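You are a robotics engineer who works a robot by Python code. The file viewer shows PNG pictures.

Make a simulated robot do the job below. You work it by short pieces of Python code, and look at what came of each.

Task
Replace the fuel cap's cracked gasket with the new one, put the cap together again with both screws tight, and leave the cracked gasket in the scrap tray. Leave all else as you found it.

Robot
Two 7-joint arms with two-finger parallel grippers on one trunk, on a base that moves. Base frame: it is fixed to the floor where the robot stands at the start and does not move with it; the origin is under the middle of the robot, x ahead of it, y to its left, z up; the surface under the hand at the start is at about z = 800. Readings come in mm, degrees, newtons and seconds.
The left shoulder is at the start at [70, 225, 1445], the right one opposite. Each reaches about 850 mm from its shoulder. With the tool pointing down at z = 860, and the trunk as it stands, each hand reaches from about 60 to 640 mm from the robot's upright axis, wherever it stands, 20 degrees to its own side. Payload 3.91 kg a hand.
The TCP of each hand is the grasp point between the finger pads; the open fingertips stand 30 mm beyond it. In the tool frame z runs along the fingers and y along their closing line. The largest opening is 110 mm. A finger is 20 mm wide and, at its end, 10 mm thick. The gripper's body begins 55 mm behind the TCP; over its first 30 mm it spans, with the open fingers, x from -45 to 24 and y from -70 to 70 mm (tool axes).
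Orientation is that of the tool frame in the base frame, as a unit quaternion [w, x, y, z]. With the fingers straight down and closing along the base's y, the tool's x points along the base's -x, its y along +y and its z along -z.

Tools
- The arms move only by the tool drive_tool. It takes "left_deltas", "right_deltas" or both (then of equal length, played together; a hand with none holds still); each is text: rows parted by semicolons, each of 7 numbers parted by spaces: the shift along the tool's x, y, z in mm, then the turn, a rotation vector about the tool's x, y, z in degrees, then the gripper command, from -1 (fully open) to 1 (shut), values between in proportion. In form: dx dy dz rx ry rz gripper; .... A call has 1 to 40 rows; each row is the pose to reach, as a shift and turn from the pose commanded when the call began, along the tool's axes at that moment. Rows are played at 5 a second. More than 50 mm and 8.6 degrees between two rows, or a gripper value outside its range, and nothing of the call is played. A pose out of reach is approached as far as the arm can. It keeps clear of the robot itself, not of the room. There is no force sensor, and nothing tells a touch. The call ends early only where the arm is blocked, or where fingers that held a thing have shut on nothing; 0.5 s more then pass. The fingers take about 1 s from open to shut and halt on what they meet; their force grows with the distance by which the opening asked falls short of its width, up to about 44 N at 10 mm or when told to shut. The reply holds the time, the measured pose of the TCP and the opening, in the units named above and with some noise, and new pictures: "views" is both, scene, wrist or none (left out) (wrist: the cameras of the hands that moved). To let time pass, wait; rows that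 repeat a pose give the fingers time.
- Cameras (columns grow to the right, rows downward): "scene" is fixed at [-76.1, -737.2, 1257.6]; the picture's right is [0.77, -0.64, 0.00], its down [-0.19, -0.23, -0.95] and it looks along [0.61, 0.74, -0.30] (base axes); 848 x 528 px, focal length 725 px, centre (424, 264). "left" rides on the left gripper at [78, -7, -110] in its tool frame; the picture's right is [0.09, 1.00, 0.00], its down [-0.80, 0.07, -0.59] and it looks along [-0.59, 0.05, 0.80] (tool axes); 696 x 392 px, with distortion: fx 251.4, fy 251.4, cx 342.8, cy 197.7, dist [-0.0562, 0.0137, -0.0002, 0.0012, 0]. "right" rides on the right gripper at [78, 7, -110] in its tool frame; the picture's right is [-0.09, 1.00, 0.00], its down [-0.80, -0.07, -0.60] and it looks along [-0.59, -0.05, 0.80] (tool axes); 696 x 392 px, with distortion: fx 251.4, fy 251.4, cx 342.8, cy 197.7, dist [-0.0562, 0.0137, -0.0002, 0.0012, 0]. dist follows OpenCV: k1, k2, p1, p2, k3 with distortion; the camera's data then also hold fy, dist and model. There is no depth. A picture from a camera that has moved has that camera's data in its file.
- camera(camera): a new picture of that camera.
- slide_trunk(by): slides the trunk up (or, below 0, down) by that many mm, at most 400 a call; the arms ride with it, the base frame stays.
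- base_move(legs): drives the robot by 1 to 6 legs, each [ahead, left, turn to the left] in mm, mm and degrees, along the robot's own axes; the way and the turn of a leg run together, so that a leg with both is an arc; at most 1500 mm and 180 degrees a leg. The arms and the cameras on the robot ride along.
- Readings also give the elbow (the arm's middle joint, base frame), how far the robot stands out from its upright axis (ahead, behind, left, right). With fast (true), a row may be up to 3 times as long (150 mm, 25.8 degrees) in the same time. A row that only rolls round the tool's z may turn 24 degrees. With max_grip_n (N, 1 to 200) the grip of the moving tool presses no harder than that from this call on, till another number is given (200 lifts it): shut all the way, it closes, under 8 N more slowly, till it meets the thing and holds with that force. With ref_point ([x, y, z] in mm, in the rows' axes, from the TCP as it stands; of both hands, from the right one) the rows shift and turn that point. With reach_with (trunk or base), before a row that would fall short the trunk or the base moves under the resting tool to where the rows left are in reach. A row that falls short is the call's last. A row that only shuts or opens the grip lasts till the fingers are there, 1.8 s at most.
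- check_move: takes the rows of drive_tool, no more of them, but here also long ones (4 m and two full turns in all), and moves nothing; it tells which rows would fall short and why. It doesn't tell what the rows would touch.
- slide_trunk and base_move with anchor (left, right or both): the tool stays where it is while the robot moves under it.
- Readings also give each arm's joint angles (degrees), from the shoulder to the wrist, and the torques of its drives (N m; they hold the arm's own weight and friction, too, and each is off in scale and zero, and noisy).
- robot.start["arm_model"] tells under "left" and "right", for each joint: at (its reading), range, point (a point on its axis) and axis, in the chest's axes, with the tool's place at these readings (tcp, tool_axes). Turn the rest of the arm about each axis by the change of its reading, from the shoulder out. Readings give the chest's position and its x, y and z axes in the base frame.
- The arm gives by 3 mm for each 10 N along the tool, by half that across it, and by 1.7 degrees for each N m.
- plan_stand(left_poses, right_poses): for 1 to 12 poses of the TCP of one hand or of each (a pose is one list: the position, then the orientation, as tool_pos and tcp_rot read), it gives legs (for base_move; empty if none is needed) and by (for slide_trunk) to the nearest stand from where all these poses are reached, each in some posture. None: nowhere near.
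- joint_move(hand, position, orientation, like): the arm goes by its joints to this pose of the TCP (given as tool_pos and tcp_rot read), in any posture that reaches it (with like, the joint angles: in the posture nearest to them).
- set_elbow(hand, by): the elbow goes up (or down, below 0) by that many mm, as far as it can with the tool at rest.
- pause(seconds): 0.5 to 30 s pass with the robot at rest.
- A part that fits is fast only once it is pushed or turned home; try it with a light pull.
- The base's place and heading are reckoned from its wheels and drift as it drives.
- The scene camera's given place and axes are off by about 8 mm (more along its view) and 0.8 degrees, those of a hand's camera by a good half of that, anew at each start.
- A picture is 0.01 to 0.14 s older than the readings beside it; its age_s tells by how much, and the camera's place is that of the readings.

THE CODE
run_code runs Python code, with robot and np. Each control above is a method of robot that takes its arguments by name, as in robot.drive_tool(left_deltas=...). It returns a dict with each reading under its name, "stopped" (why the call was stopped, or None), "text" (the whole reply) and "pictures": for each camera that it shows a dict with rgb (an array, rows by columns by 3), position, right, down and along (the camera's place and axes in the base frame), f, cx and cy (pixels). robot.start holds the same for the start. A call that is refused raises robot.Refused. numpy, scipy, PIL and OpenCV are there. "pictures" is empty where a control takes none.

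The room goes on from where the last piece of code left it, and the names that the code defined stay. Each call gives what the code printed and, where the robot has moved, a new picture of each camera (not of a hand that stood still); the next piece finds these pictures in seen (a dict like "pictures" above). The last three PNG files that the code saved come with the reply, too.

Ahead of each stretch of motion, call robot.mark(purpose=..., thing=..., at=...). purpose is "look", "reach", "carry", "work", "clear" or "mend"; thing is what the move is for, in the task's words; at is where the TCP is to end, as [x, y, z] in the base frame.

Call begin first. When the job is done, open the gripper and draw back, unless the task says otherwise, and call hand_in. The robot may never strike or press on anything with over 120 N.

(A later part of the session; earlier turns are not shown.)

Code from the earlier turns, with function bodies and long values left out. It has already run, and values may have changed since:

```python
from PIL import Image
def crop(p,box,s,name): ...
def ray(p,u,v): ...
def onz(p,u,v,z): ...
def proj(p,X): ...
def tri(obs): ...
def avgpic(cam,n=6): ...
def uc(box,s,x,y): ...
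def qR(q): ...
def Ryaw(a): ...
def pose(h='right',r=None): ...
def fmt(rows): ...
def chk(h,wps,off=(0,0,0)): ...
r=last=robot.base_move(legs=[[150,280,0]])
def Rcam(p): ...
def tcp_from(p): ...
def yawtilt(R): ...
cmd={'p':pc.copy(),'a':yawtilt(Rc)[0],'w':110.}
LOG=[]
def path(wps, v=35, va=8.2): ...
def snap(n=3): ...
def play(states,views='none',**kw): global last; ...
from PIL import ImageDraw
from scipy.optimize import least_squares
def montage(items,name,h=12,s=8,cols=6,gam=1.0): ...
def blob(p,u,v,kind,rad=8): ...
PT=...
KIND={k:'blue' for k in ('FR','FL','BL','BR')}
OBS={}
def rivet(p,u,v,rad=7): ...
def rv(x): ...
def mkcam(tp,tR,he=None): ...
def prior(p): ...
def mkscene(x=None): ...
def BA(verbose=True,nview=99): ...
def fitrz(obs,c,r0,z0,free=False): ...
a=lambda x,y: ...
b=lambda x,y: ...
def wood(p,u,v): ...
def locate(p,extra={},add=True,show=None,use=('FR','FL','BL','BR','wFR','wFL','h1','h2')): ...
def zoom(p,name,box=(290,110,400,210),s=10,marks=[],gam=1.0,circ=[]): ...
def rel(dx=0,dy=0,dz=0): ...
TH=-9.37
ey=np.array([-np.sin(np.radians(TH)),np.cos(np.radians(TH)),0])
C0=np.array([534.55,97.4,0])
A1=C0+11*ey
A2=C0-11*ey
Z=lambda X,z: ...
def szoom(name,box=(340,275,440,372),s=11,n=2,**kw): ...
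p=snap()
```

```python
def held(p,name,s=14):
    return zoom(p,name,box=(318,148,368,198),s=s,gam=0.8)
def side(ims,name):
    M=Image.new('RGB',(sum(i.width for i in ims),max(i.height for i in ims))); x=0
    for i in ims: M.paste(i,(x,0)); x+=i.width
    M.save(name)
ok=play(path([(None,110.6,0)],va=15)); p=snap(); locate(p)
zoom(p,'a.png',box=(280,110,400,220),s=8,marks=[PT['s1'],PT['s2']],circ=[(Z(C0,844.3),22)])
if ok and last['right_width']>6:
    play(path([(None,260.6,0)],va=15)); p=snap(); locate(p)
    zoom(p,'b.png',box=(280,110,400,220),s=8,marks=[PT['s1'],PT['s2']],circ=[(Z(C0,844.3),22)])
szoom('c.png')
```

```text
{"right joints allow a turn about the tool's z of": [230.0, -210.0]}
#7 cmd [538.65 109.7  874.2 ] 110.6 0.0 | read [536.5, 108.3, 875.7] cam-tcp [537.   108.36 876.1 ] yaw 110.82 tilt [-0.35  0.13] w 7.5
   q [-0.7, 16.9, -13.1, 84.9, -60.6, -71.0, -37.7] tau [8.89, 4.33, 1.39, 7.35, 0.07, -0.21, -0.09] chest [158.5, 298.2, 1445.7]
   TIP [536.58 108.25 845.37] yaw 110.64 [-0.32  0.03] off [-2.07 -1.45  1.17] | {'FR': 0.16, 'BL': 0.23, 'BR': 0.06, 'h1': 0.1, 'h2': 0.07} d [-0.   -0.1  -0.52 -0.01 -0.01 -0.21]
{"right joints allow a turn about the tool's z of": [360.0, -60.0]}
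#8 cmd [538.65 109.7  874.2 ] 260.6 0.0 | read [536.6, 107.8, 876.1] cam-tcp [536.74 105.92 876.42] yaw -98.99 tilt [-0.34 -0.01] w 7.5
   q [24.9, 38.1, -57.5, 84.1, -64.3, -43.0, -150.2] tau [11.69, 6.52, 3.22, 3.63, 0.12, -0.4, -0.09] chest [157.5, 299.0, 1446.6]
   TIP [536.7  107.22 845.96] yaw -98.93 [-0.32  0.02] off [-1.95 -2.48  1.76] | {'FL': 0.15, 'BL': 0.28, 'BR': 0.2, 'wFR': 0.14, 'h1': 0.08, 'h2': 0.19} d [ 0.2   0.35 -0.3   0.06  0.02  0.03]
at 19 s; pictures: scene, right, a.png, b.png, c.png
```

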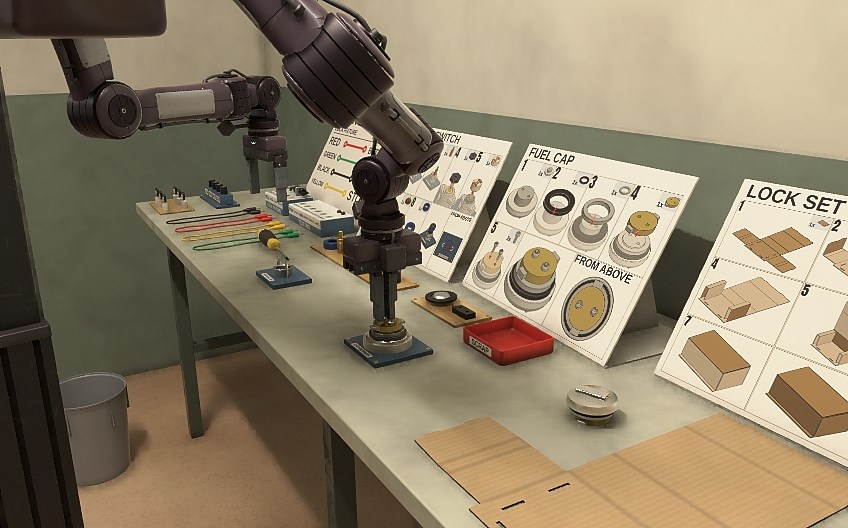

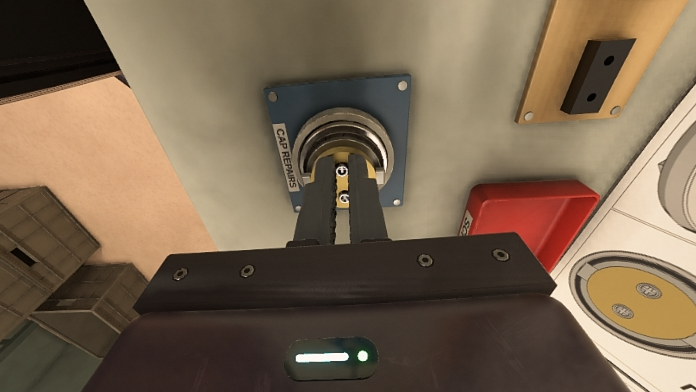

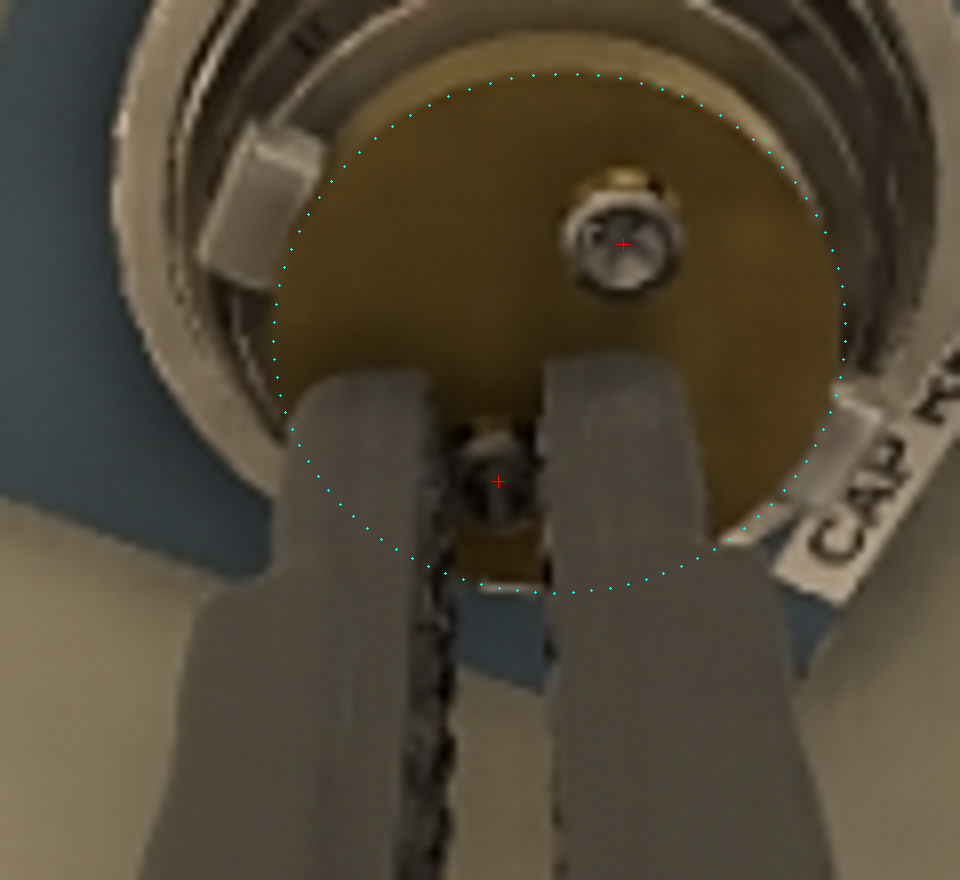

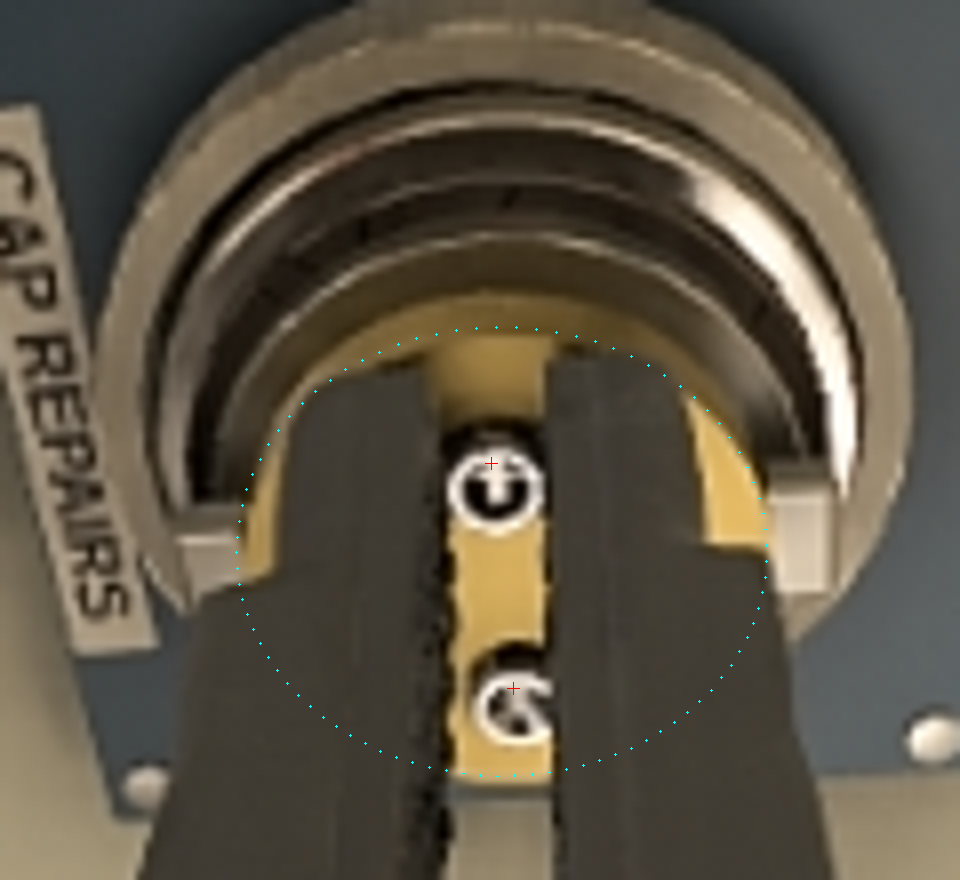

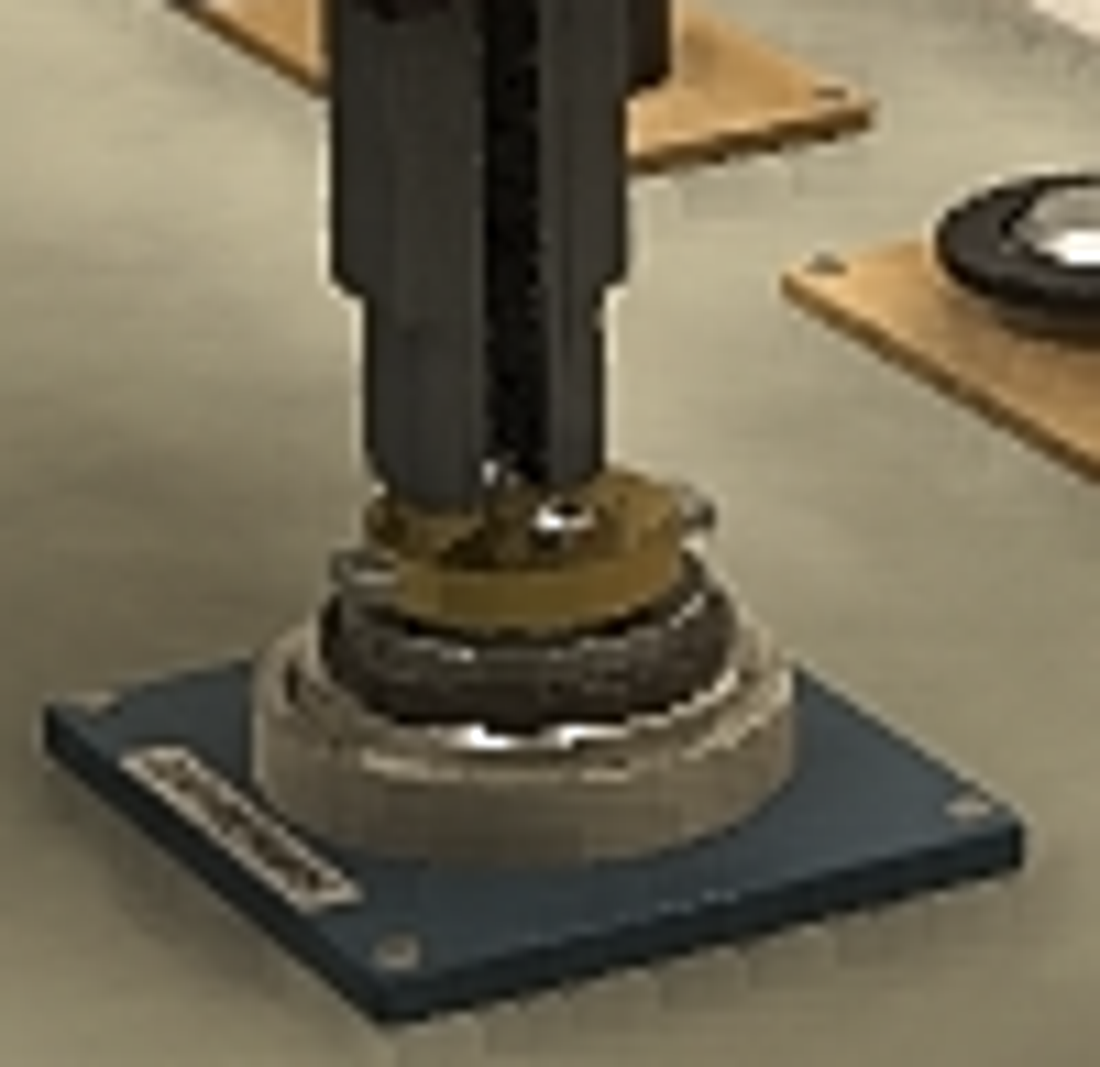

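```python
BA(nview=5)
play(path([(rel(0,0.5,3),None,0)],v=1.5)); p=snap(); locate(p)
zoom(p,'b.png',box=(280,110,400,220),s=8,marks=[PT['s1'],PT['s2']],circ=[(Z(C0,844.3),22)])
szoom('c.png')
```

```text
he [ 1.6   1.01  0.44 -0.13 -0.04  0.25  9.64 29.7   0.87  1.82 -2.27 -1.55
  0.58  0.55  0.  ] sd [0.26 0.21 0.41 0.06 0.07 0.08 0.07 0.3  0.08] rms [0.45, 0.57, 0.81, 0.53]
BL [585.76 138.18 808.77] [0.19 0.18 0.47]
BR [569.69  41.65 808.76] [0.21 0.29 0.47]
FL [498.96 152.61 808.76] [0.19 0.18 0.46]
FR [483.08  55.9  808.74] [0.23 0.27 0.47]
h1 [711.16 125.62 815.86] [0.44 0.31 0.52]
h2 [707.62 103.98 815.86] [0.43 0.33 0.52]
s1 [536.41 108.18 846.51] [0.17 0.23 0.49]
s2 [532.84  86.45 846.51] [0.18 0.27 0.49]
sw1 [689.51 310.76 806.05] [0.57 0.49 0.63]
wBR [736.86  84.79 806.05] [0.59 0.44 0.63]
wFL [696.99 231.37 806.05] [0.52 0.34 0.63]
wFR [674.17  94.93 806.07] [0.41 0.35 0.62]
4 -99.36 [-0.22 -0.11] d [-0.68 -0.08  0.01 -0.02  0.08  0.02] tip [535.85 108.42 851.99] off [-2.35 -1.58  0.99]
5 -99.28 [-0.19 -0.06] d [ 0.2   0.11 -0.18 -0.01 -0.01  0.02] tip [536.95 107.59 845.13] off [-1.7  -2.11  0.93]
6 -19.22 [-0.05  0.15] d [ 0.45  1.19 -0.05  0.09 -0.03  0.03] tip [536.61 107.77 844.99] off [-2.04 -1.93  0.79]
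7 110.71 [-0.36 -0.01] d [-0.08 -0.35 -0.3  -0.04  0.03 -0.14] tip [536.47 107.98 845.6 ] off [-2.18 -1.72  1.4 ]
8 -98.93 [-0.3   0.01] d [ 0.12  0.15 -0.04  0.04  0.01  0.02] tip [536.64 107.02 846.22] off [-2.01 -2.68  2.02]
{"right joints allow a turn about the tool's z of": [360.0, -60.0]}
#9 cmd [538.65 110.2  877.2 ] 260.6 0.0 | read [537.5, 106.0, 877.2] cam-tcp [537.   107.73 876.66] yaw -99.16 tilt [-0.35  0.12] w 7.5
   q [24.8, 38.2, -57.4, 84.4, -64.4, -43.1, -149.8] tau [13.11, 4.4, 4.97, 5.84, -0.22, -0.23, -0.01] chest [158.4, 299.3, 1444.7]
   TIP [536.4  106.9  846.43] yaw -99.19 [-0.42  0.1 ] off [-2.25 -3.3  -0.77] | {'FL': 0.14, 'BL': 0.2, 'BR': 0.15, 'wFR': 0.12, 'h1': 0.03, 'h2': 0.06} d [-0.63 -0.01 -0.5   0.02  0.01 -0.02]
at 20 s; pictures: scene, b.png, c.png
```

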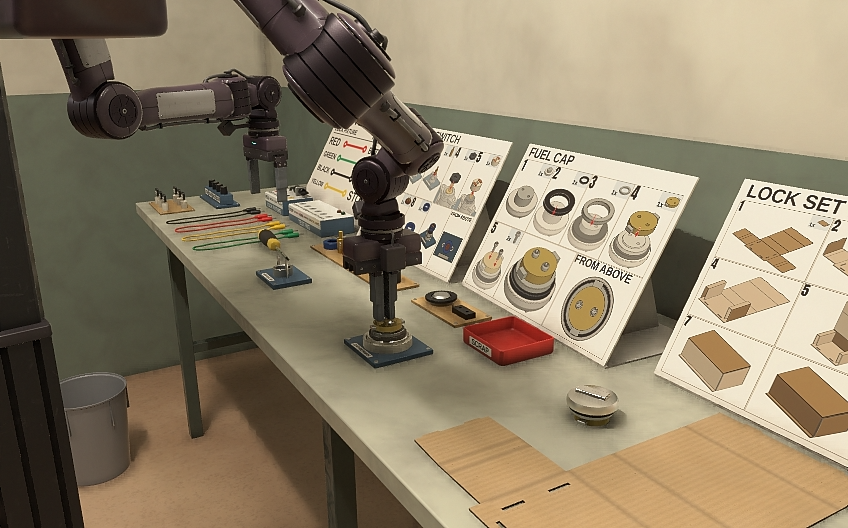

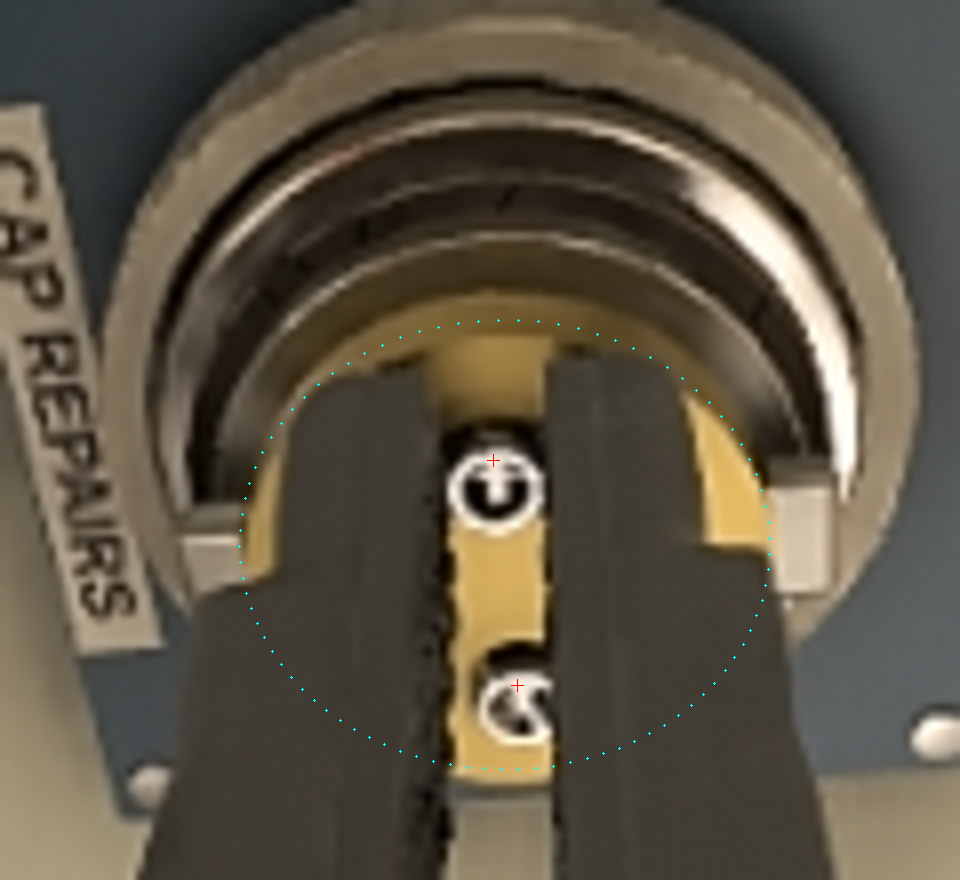

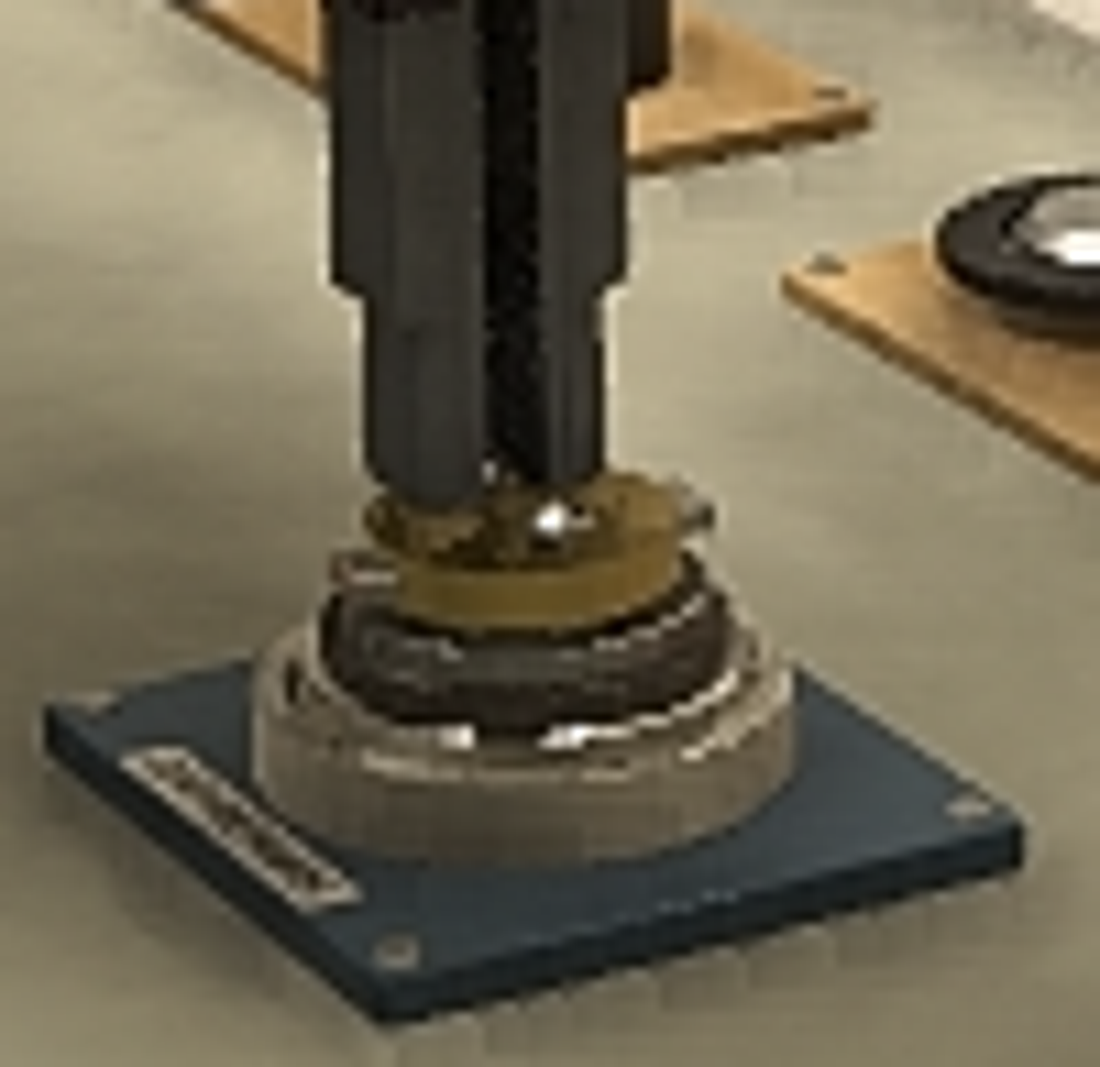

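```python
C0=np.array([534.45,97.15,0]); A1=C0+11*ey; A2=C0-11*ey; ZP=844.55
play(path([(rel(0,0.4,2.5),None,0)],v=1.5)); p=snap(); locate(p)
zoom(p,'b.png',box=(280,110,400,220),s=8,marks=[PT['s1'],PT['s2']],circ=[(Z(C0,ZP),22)])
szoom('c.png')
```

```text
{"right joints allow a turn about the tool's z of": [360.0, -60.0]}
#10 cmd [538.65 110.6  879.7 ] 260.6 0.0 | read [536.4, 107.0, 878.4] cam-tcp [535.72 107.97 878.67] yaw -99.42 tilt [-0.37  0.05] w 7.5
   q [24.9, 38.2, -57.3, 84.7, -65.0, -43.3, -149.1] tau [13.2, 4.75, 4.81, 6.61, -0.12, -0.04, -0.05] chest [158.2, 299.1, 1444.8]
   TIP [536.56 107.34 848.9 ] yaw -99.33 [-0.33  0.01] off [-2.09 -3.26 -0.8 ] | {'FL': 0.02, 'BL': 0.05, 'BR': 0.05, 'wFR': 0.18, 'h1': 0.05, 'h2': 0.22} d [ 0.67 -0.15  0.37 -0.04 -0.09  0.  ]
at 20 s; pictures: scene, b.png, c.png
```

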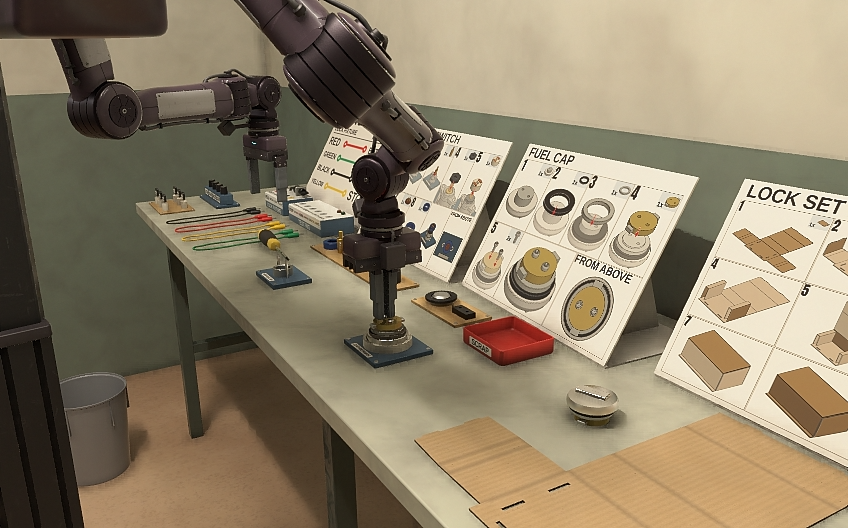

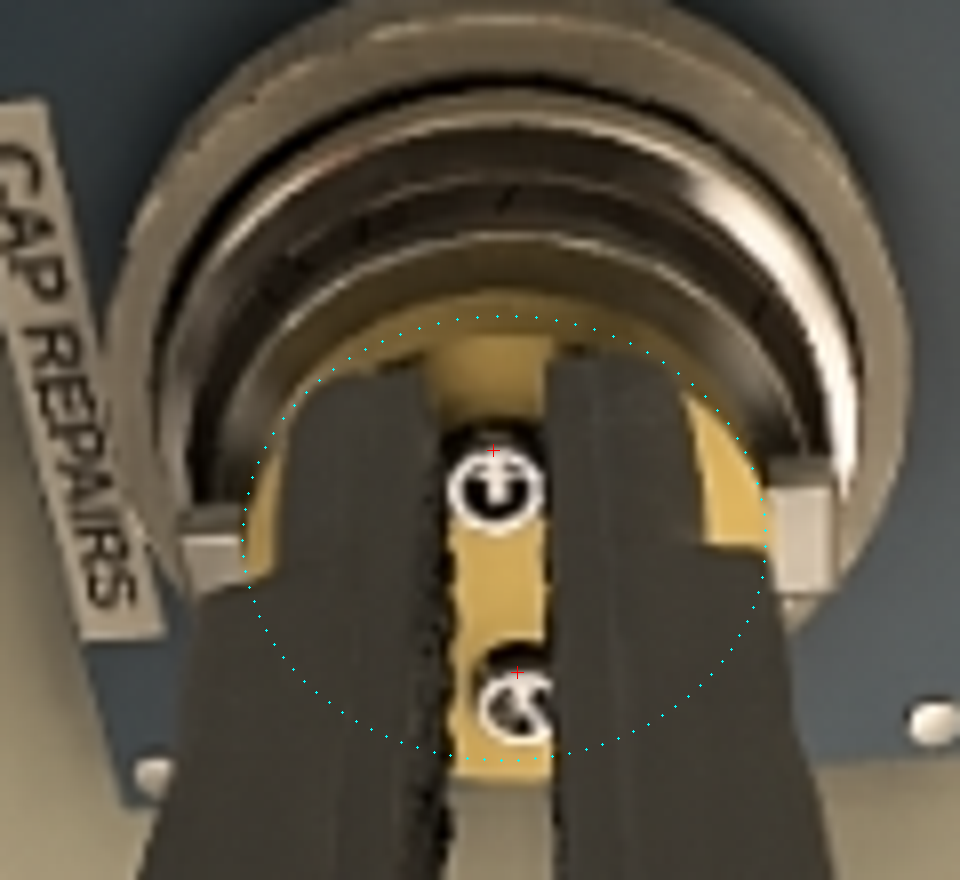

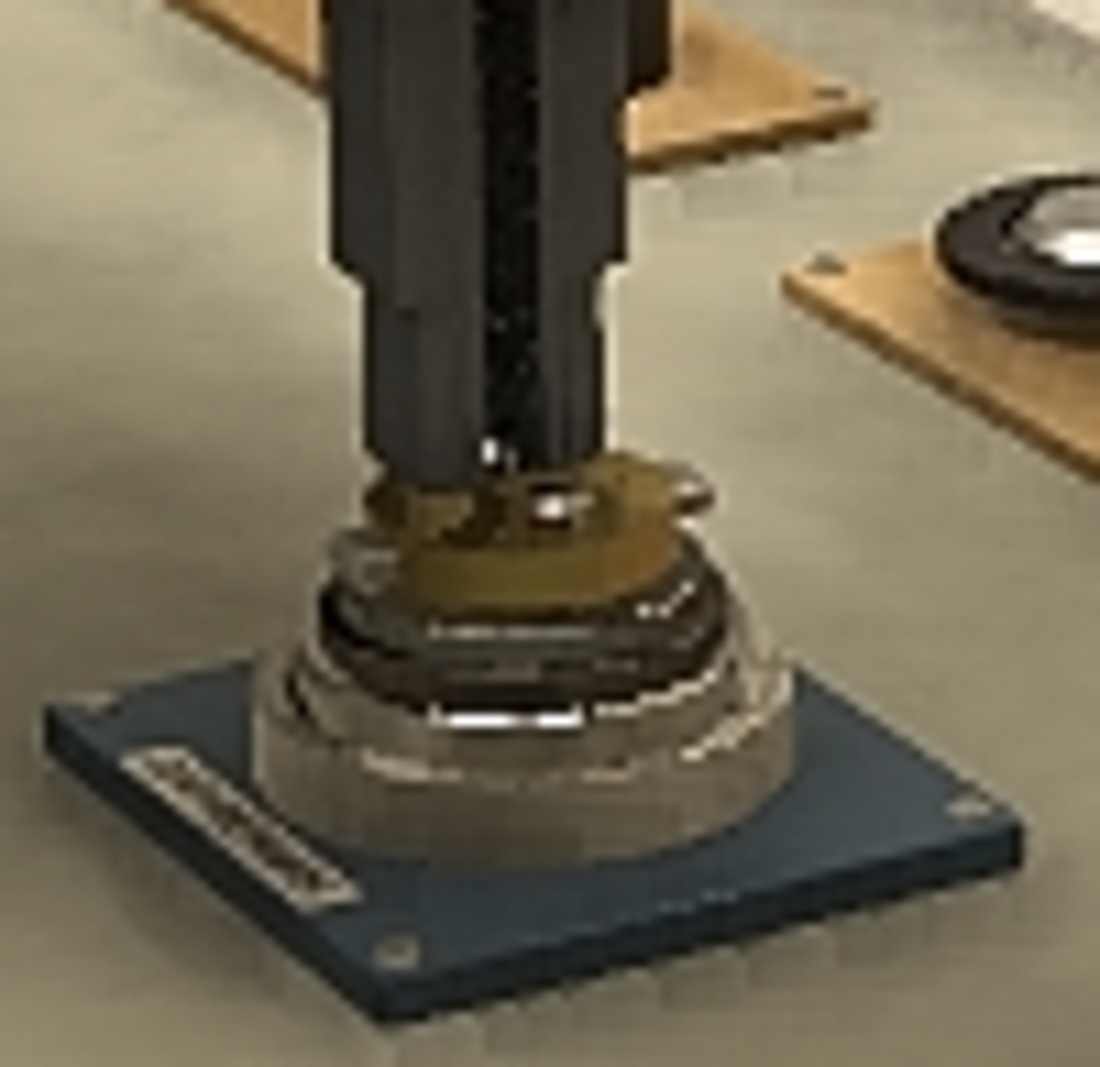

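```python
def roll(a0,a1,p,w,step=24):
    n=int(np.ceil(abs(a1-a0)/step-1e-9)); return [(np.array(p),a0+(a1-a0)*i/n,w) for i in range(1,n+1)]
robot.mark(purpose="work",thing="first screw of the fuel cap",at=[536,108,877])
pd=np.array([538.5,110.5,875.4]); pu=np.array([538.3,110,883.])
st=path([(pd,None,0)],v=2.2)+[(pd,260.6,15),(pu,260.6,15)]+roll(260.6,-99.4,pu,15,22.5)
play(st); p=snap(); locate(p)
zoom(p,'b.png',box=(290,120,390,210),s=10,marks=[PT['s1'],PT['s2']],circ=[(Z(C0,ZP),22)])
szoom('c.png')
```

```text
{"right joints allow a turn about the tool's z of": [50.0, -360.0]}
#11 cmd [538.3 110.  883. ] -99.4 15 | read [536.0, 108.0, 885.1] cam-tcp [535.65 107.53 882.59] yaw -99.53 tilt [0.19 0.11] w 15.3
   q [-10.9, -3.5, -7.8, 92.2, 30.0, -80.3, 77.1] tau [5.68, -0.58, -1.96, 9.18, 0.05, -0.06, -0.04] chest [158.0, 299.7, 1444.1]
   TIP [535.58 107.56 853.99] yaw -99.54 [0.15 0.05] off [-2.72 -2.44  0.99] | {'FL': 0.08, 'BL': 0.2, 'BR': 0.08, 'wFR': 0.05, 'h1': 0.09, 'h2': 0.09} d [-0.32 -0.22  0.14 -0.04 -0.01  0.01]
at 25 s; pictures: scene, right, b.png, c.png
```

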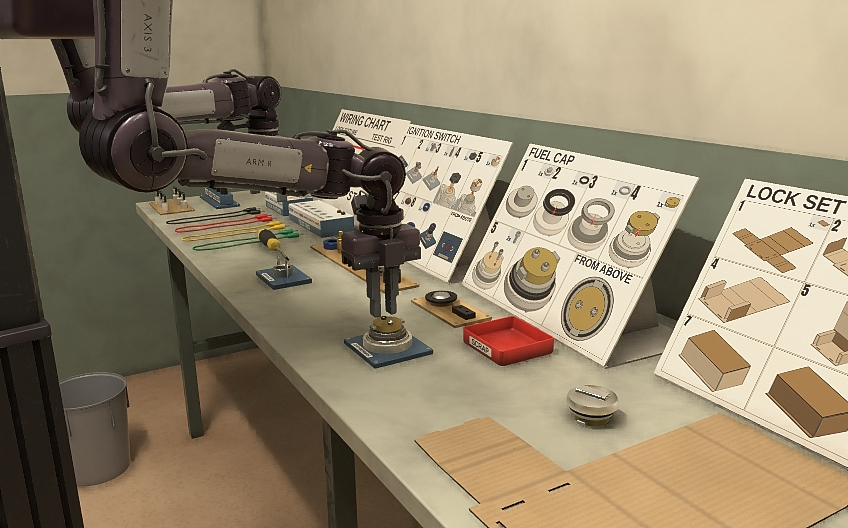

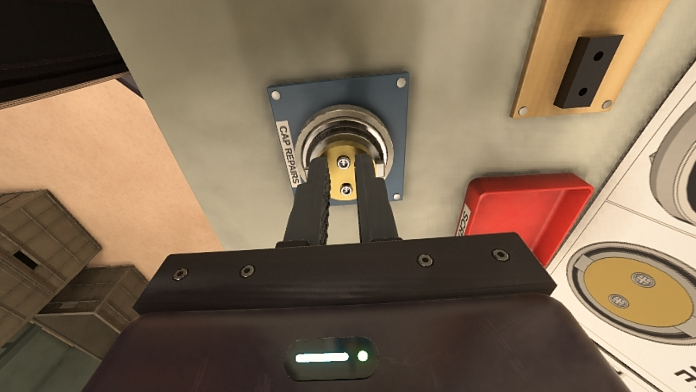

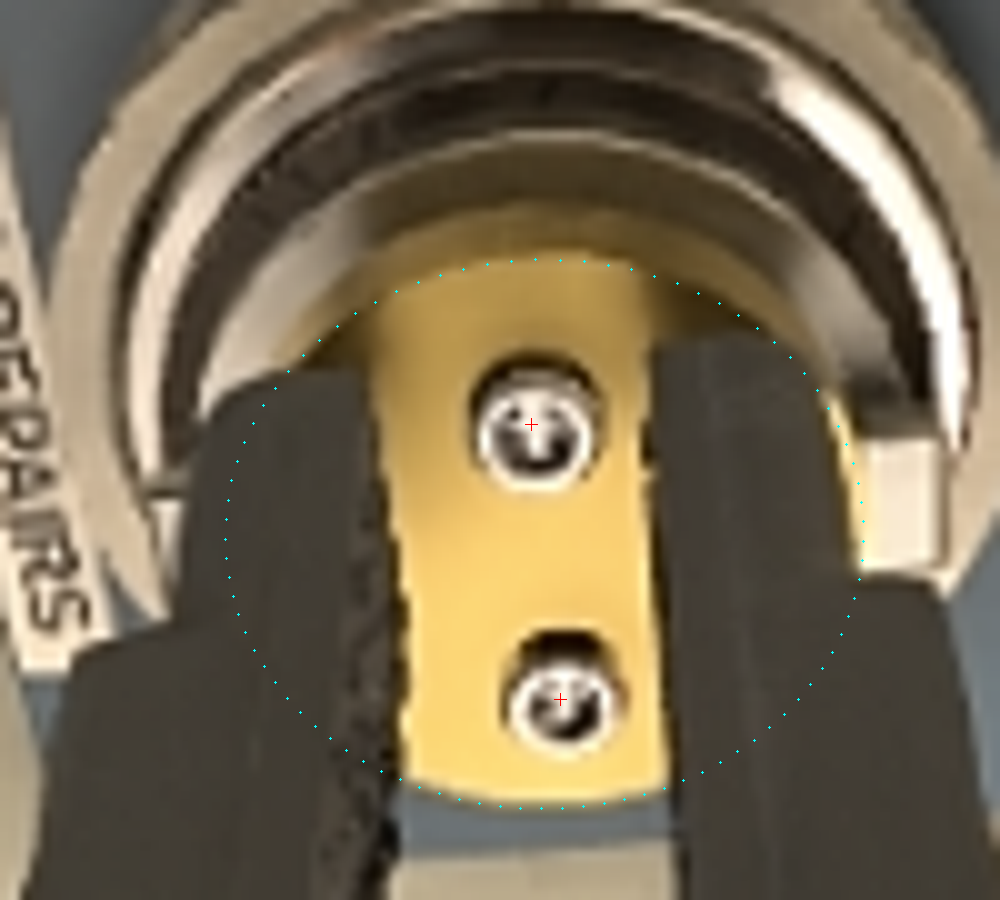

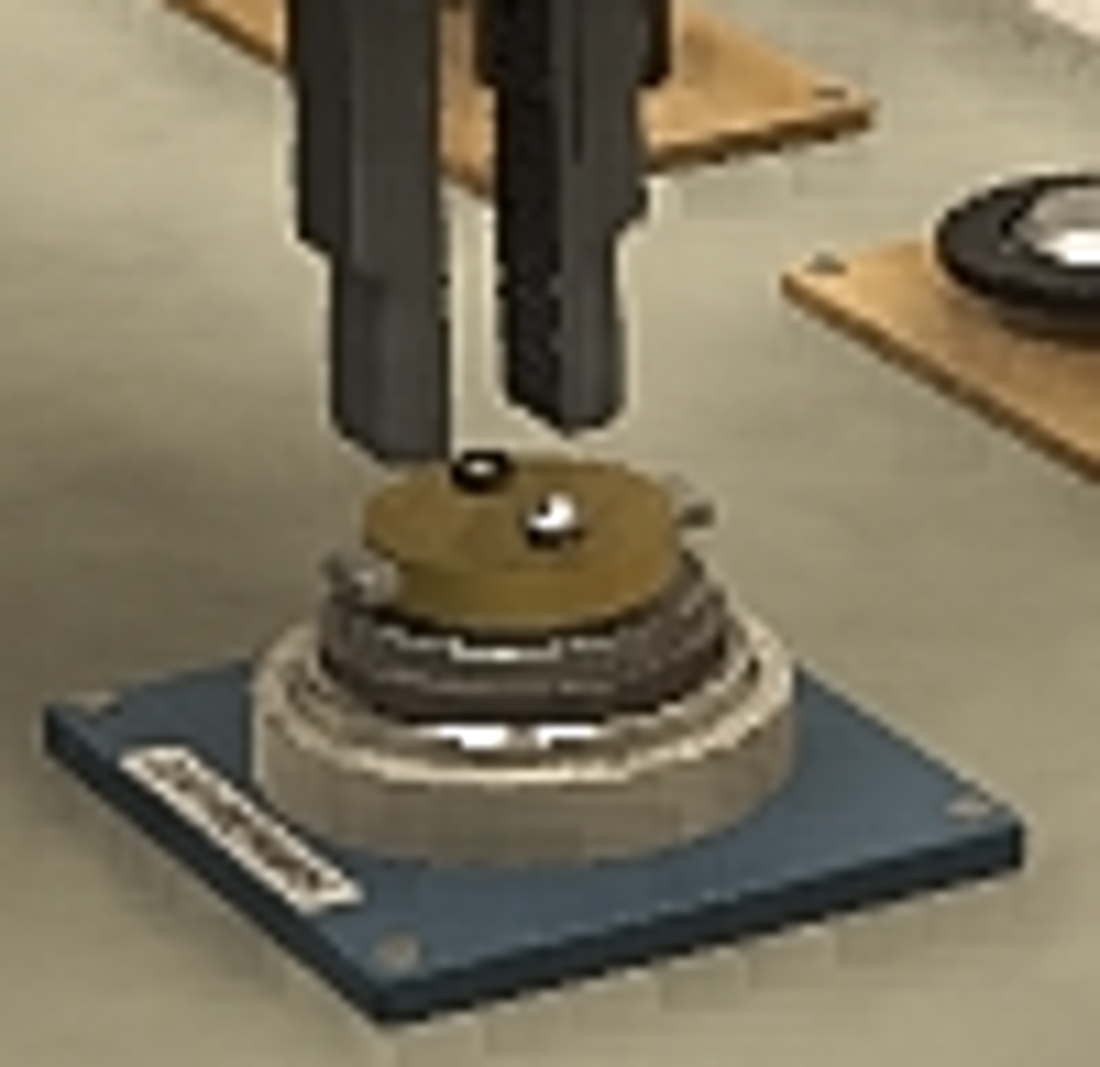

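```python
def helix(p0,a0,a1,dz,w=0,step=18):
    # pure rolls, with the thread's rise taken in a few short rows
    st=[]; n=2; p=np.array(p0,float); a=a0; sg=np.sign(a1-a0)
    edges=[a0+(a1-a0)*f for f in (0.25,0.7)]
    for e in edges:
        st+=roll(a,e,p,w,step); a=e+8*sg; p=p+[0,0,dz/n]; st.append((p,a,w))
    return st+roll(a,a1,p,w,step)
pg=np.array([538.7,110.3,874.9])
play(path([(pg,None,None)],v=4.2)+[(pg,-99.4,0)]); p=snap(); locate(p); i1=zoom(p,None,box=(318,130,368,215),s=12)
try:
    print(robot.check_move(right_deltas=fmt([[0,0,-a/360*1.2,0,0,-a,1] for a in range(18,361,18)]))['text'])
    st=[(pg+[0,0,1.2*i/20],-99.4+18*i,0) for i in range(1,21)]
    play(st)
except robot.Refused as e:
    print('refused',e); play(helix(pg,-99.4,260.6,1.2))
p=snap(); locate(p); i2=zoom(p,None,box=(318,130,368,215),s=12)
side([i1,i2],'a.png')
```

```text
{"right joints allow a turn about the tool's z of": [40.0, -360.0]}
#12 cmd [538.7 110.3 874.9] -99.4 0 | read [536.3, 107.6, 876.3] cam-tcp [537.36 108.19 876.02] yaw -99.37 tilt [ 0.09 -0.04] w 7.5
   q [-10.4, -4.1, -7.3, 90.4, 29.5, -79.0, 77.0] tau [6.23, -1.64, -1.43, 8.91, -0.01, -0.2, -0.04] chest [157.7, 299.4, 1444.2]
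   TIP [536.52 108.26 846.12] yaw -99.43 [ 0.01 -0.05] off [-2.18 -2.04  1.22] | {'FL': 0.11, 'BL': 0.07, 'BR': 0.16, 'wFR': 0.19, 'h1': 0.06, 'h2': 0.17} d [-0.32  0.39 -0.03  0.   -0.01 -0.04]
every row is in reach
{"right joints allow a turn about the tool's z of": [360.0, -60.0]}
#13 cmd [538.7 110.3 876.1] 260.6 0 | read [537.3, 108.2, 877.7] cam-tcp [535.71 107.83 877.37] yaw -99.25 tilt [-0.23  0.01] w 7.4
   q [28.1, 39.3, -62.4, 84.8, -63.6, -40.9, -147.1] tau [11.62, 4.72, 3.6, 5.53, 0.34, 0.04, -0.05] chest [158.6, 297.6, 1444.5]
   TIP [536.6  107.46 847.24] yaw -99.32 [-0.22  0.03] off [-2.1  -2.84  1.14] | {'FL': 0.08, 'BL': 0.05, 'BR': 0.08, 'wFR': 0.08, 'h1': 0.06, 'h2': 0.12} d [ 0.21 -0.57 -0.29 -0.02 -0.02 -0.12]
at 31 s; pictures: scene, right, a.png
```

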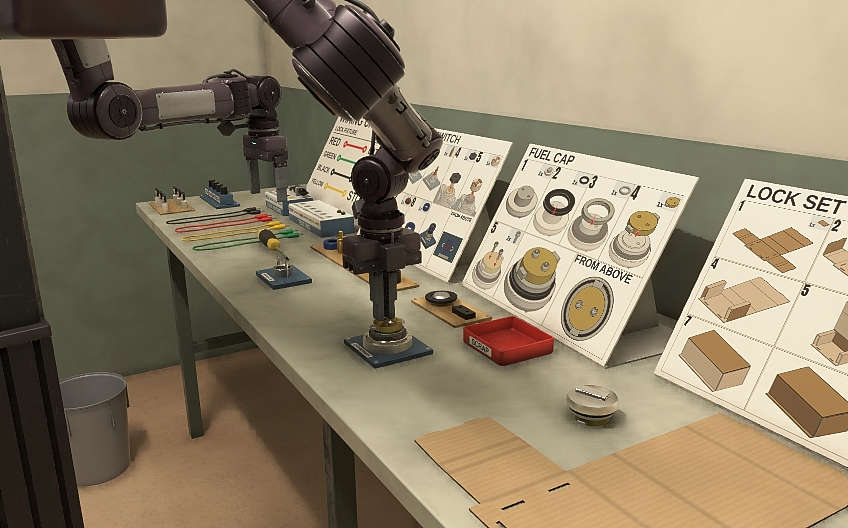

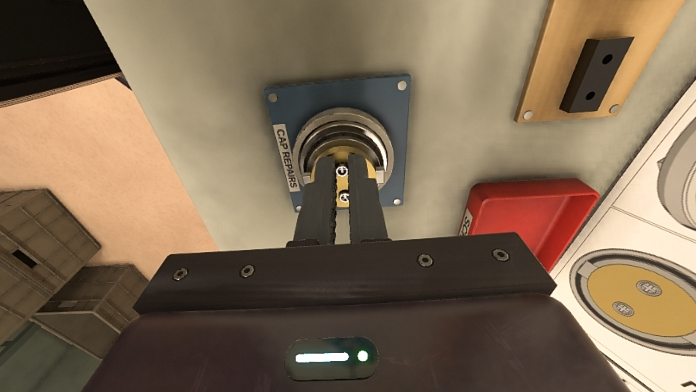

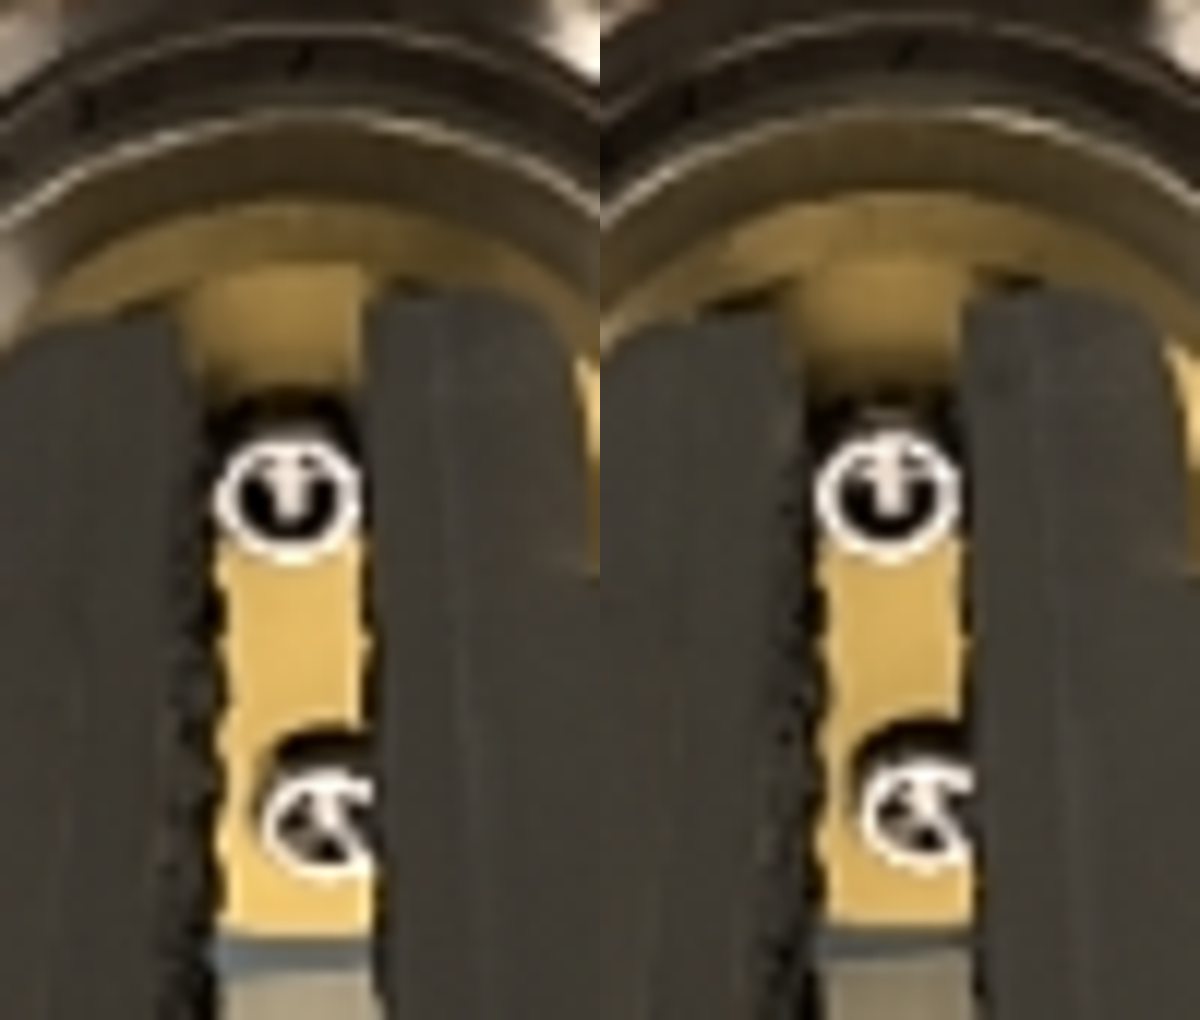

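```python
play(path([(rel(0,0.6,3.6),None,0)],v=1.8)); p=snap(); locate(p); i3=zoom(p,None,box=(318,130,368,215),s=12)
side([i2,i3],'a.png')
```

```text
{"right joints allow a turn about the tool's z of": [360.0, -60.0]}
#14 cmd [538.7 110.9 879.7] 260.6 0.0 | read [536.6, 107.7, 880.5] cam-tcp [536.48 107.47 880.05] yaw -99.48 tilt [-0.19  0.09] w 7.4
   q [28.0, 39.4, -62.1, 85.4, -64.1, -41.0, -146.4] tau [13.25, 3.97, 5.01, 5.85, -0.13, -0.14, -0.01] chest [158.9, 297.9, 1445.4]
   TIP [536.33 108.15 849.44] yaw -99.41 [-0.21  0.08] off [-2.37 -2.75 -0.26] | {'FL': 0.09, 'BL': 0.06, 'BR': 0.06, 'wFR': 0.07, 'h1': 0.12, 'h2': 0.03} d [-0.1   0.52 -0.83  0.02  0.03  0.03]
at 32 s; pictures: scene, a.png
```

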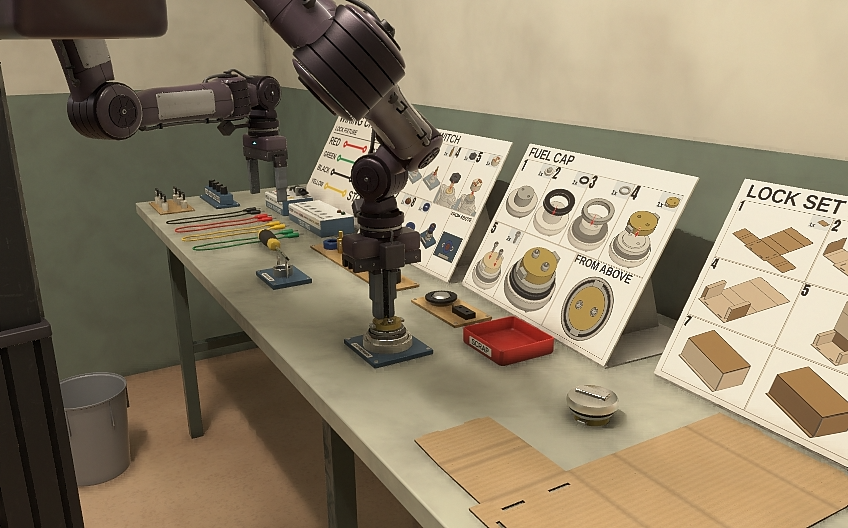

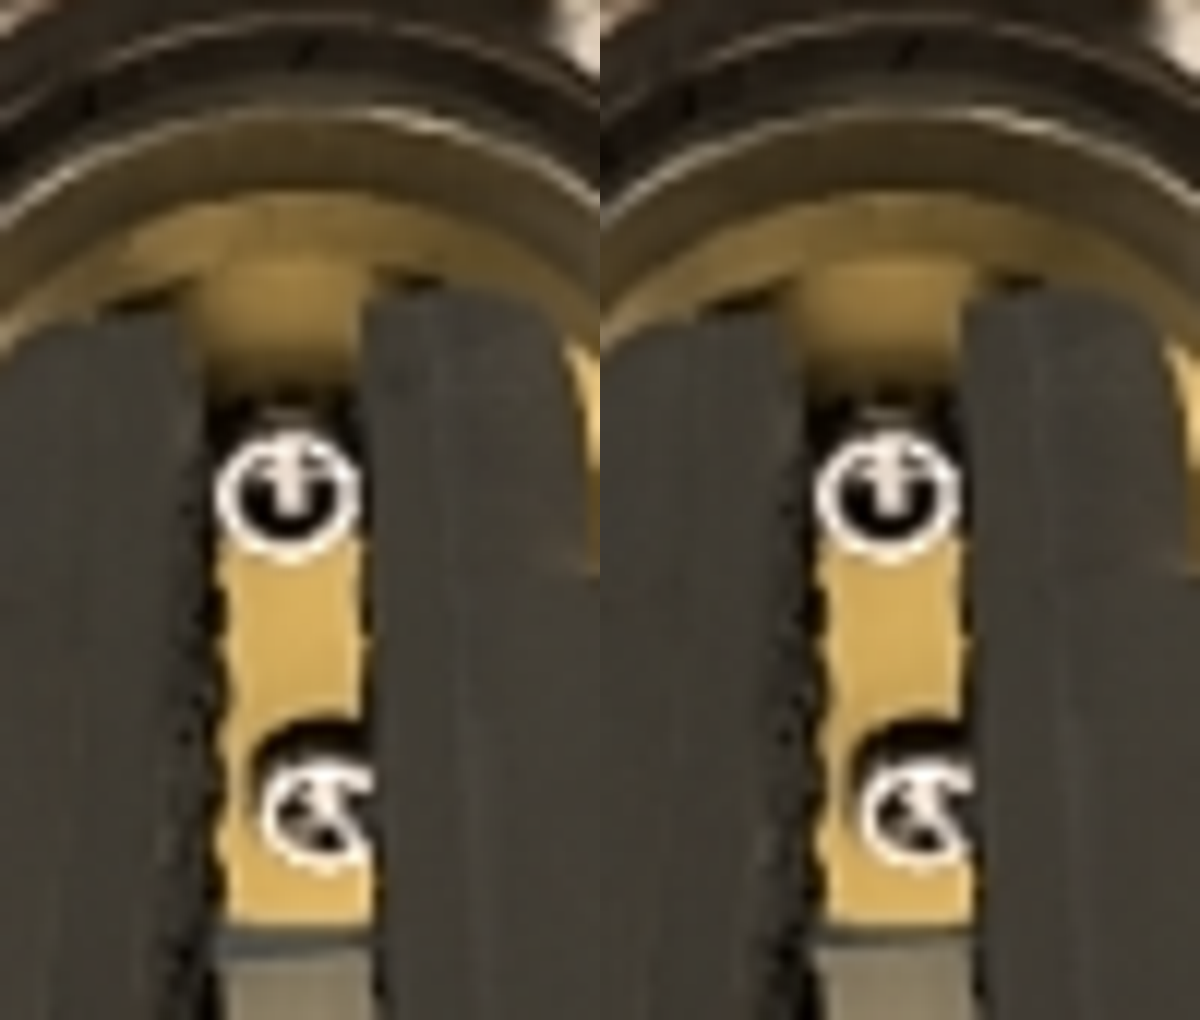

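```python
def regrip(pd,pg,a_from,a_to,lift=6.5,w=15):
    pu=np.array([pg[0]-.2,pg[1]-.1,max(pd[2],pg[2])+lift])
    st=(path([(pd,None,0)],v=2.2) if np.linalg.norm(pd-cmd['p'])>.05 else [])+[(pd,a_from,w),(pu,a_from,w)]+roll(a_from,a_to,pu,w,22.5)+[((pu+pg)/2,a_to,w),(pg,a_to,w),(pg,a_to,0)]
    return play(st)
def unscrew(pg,extra=0.):
    return play([(pg+[0,0.5*i/20,1.0*i/20+extra*max(0,i-16)/4],-99.4+18*i,0) for i in range(1,21)])
HB=(318,130,368,215)
pg=np.array([538.7,110.3,875.6])
regrip(np.array([538.7,110.8,876.2]),pg,260.6,-99.4); p=snap(); locate(p); i1=zoom(p,None,box=HB,s=12)
if last['right_width']>6.5:
    unscrew(pg,2.6); p=snap(); locate(p); i2=zoom(p,None,box=HB,s=12)
side([i1,i2],'a.png')
```

```text
{"right joints allow a turn about the tool's z of": [50.0, -360.0]}
#15 cmd [538.7 110.3 875.6] -99.4 0 | read [536.8, 108.4, 877.4] cam-tcp [538.74 109.22 876.02] yaw -99.35 tilt [-0.36 -0.07] w 7.5
   q [-10.7, -2.4, -7.6, 90.9, 22.6, -80.2, 84.3] tau [6.62, -0.76, -2.04, 8.91, -0.06, -0.16, -0.12] chest [158.9, 297.9, 1446.2]
   TIP [536.3  108.48 846.41] yaw -99.35 [-0.43 -0.17] off [-2.4  -1.82  0.81] | {'FL': 0.09, 'BL': 0.13, 'BR': 0.03, 'wFR': 0.01, 'h1': 0.05, 'h2': 0.03} d [-1.24 -0.24 -0.3  -0.03  0.04 -0.05]
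{"right joints allow a turn about the tool's z of": [360.0, -60.0]}
#16 cmd [538.7 110.8 879.2] 260.6 0 | read [536.3, 108.2, 878.6] cam-tcp [536.9  107.15 877.18] yaw -99.41 tilt [-0.23 -0.22] w 7.4
   q [30.6, 39.9, -66.0, 85.3, -63.2, -39.5, -144.7] tau [12.81, 4.7, 5.6, 5.69, -0.08, -0.05, -0.05] chest [159.7, 298.1, 1445.9]
   TIP [536.48 107.44 848.07] yaw -99.30 [-0.25 -0.19] off [-2.22 -3.36 -1.13] | {'FL': 0.11, 'BL': 0.07, 'BR': 0.07, 'wFR': 0.04, 'h1': 0.06, 'h2': 0.09} d [ 0.   -0.13  0.18 -0.01 -0.03  0.02]
at 42 s; pictures: scene, a.png
```

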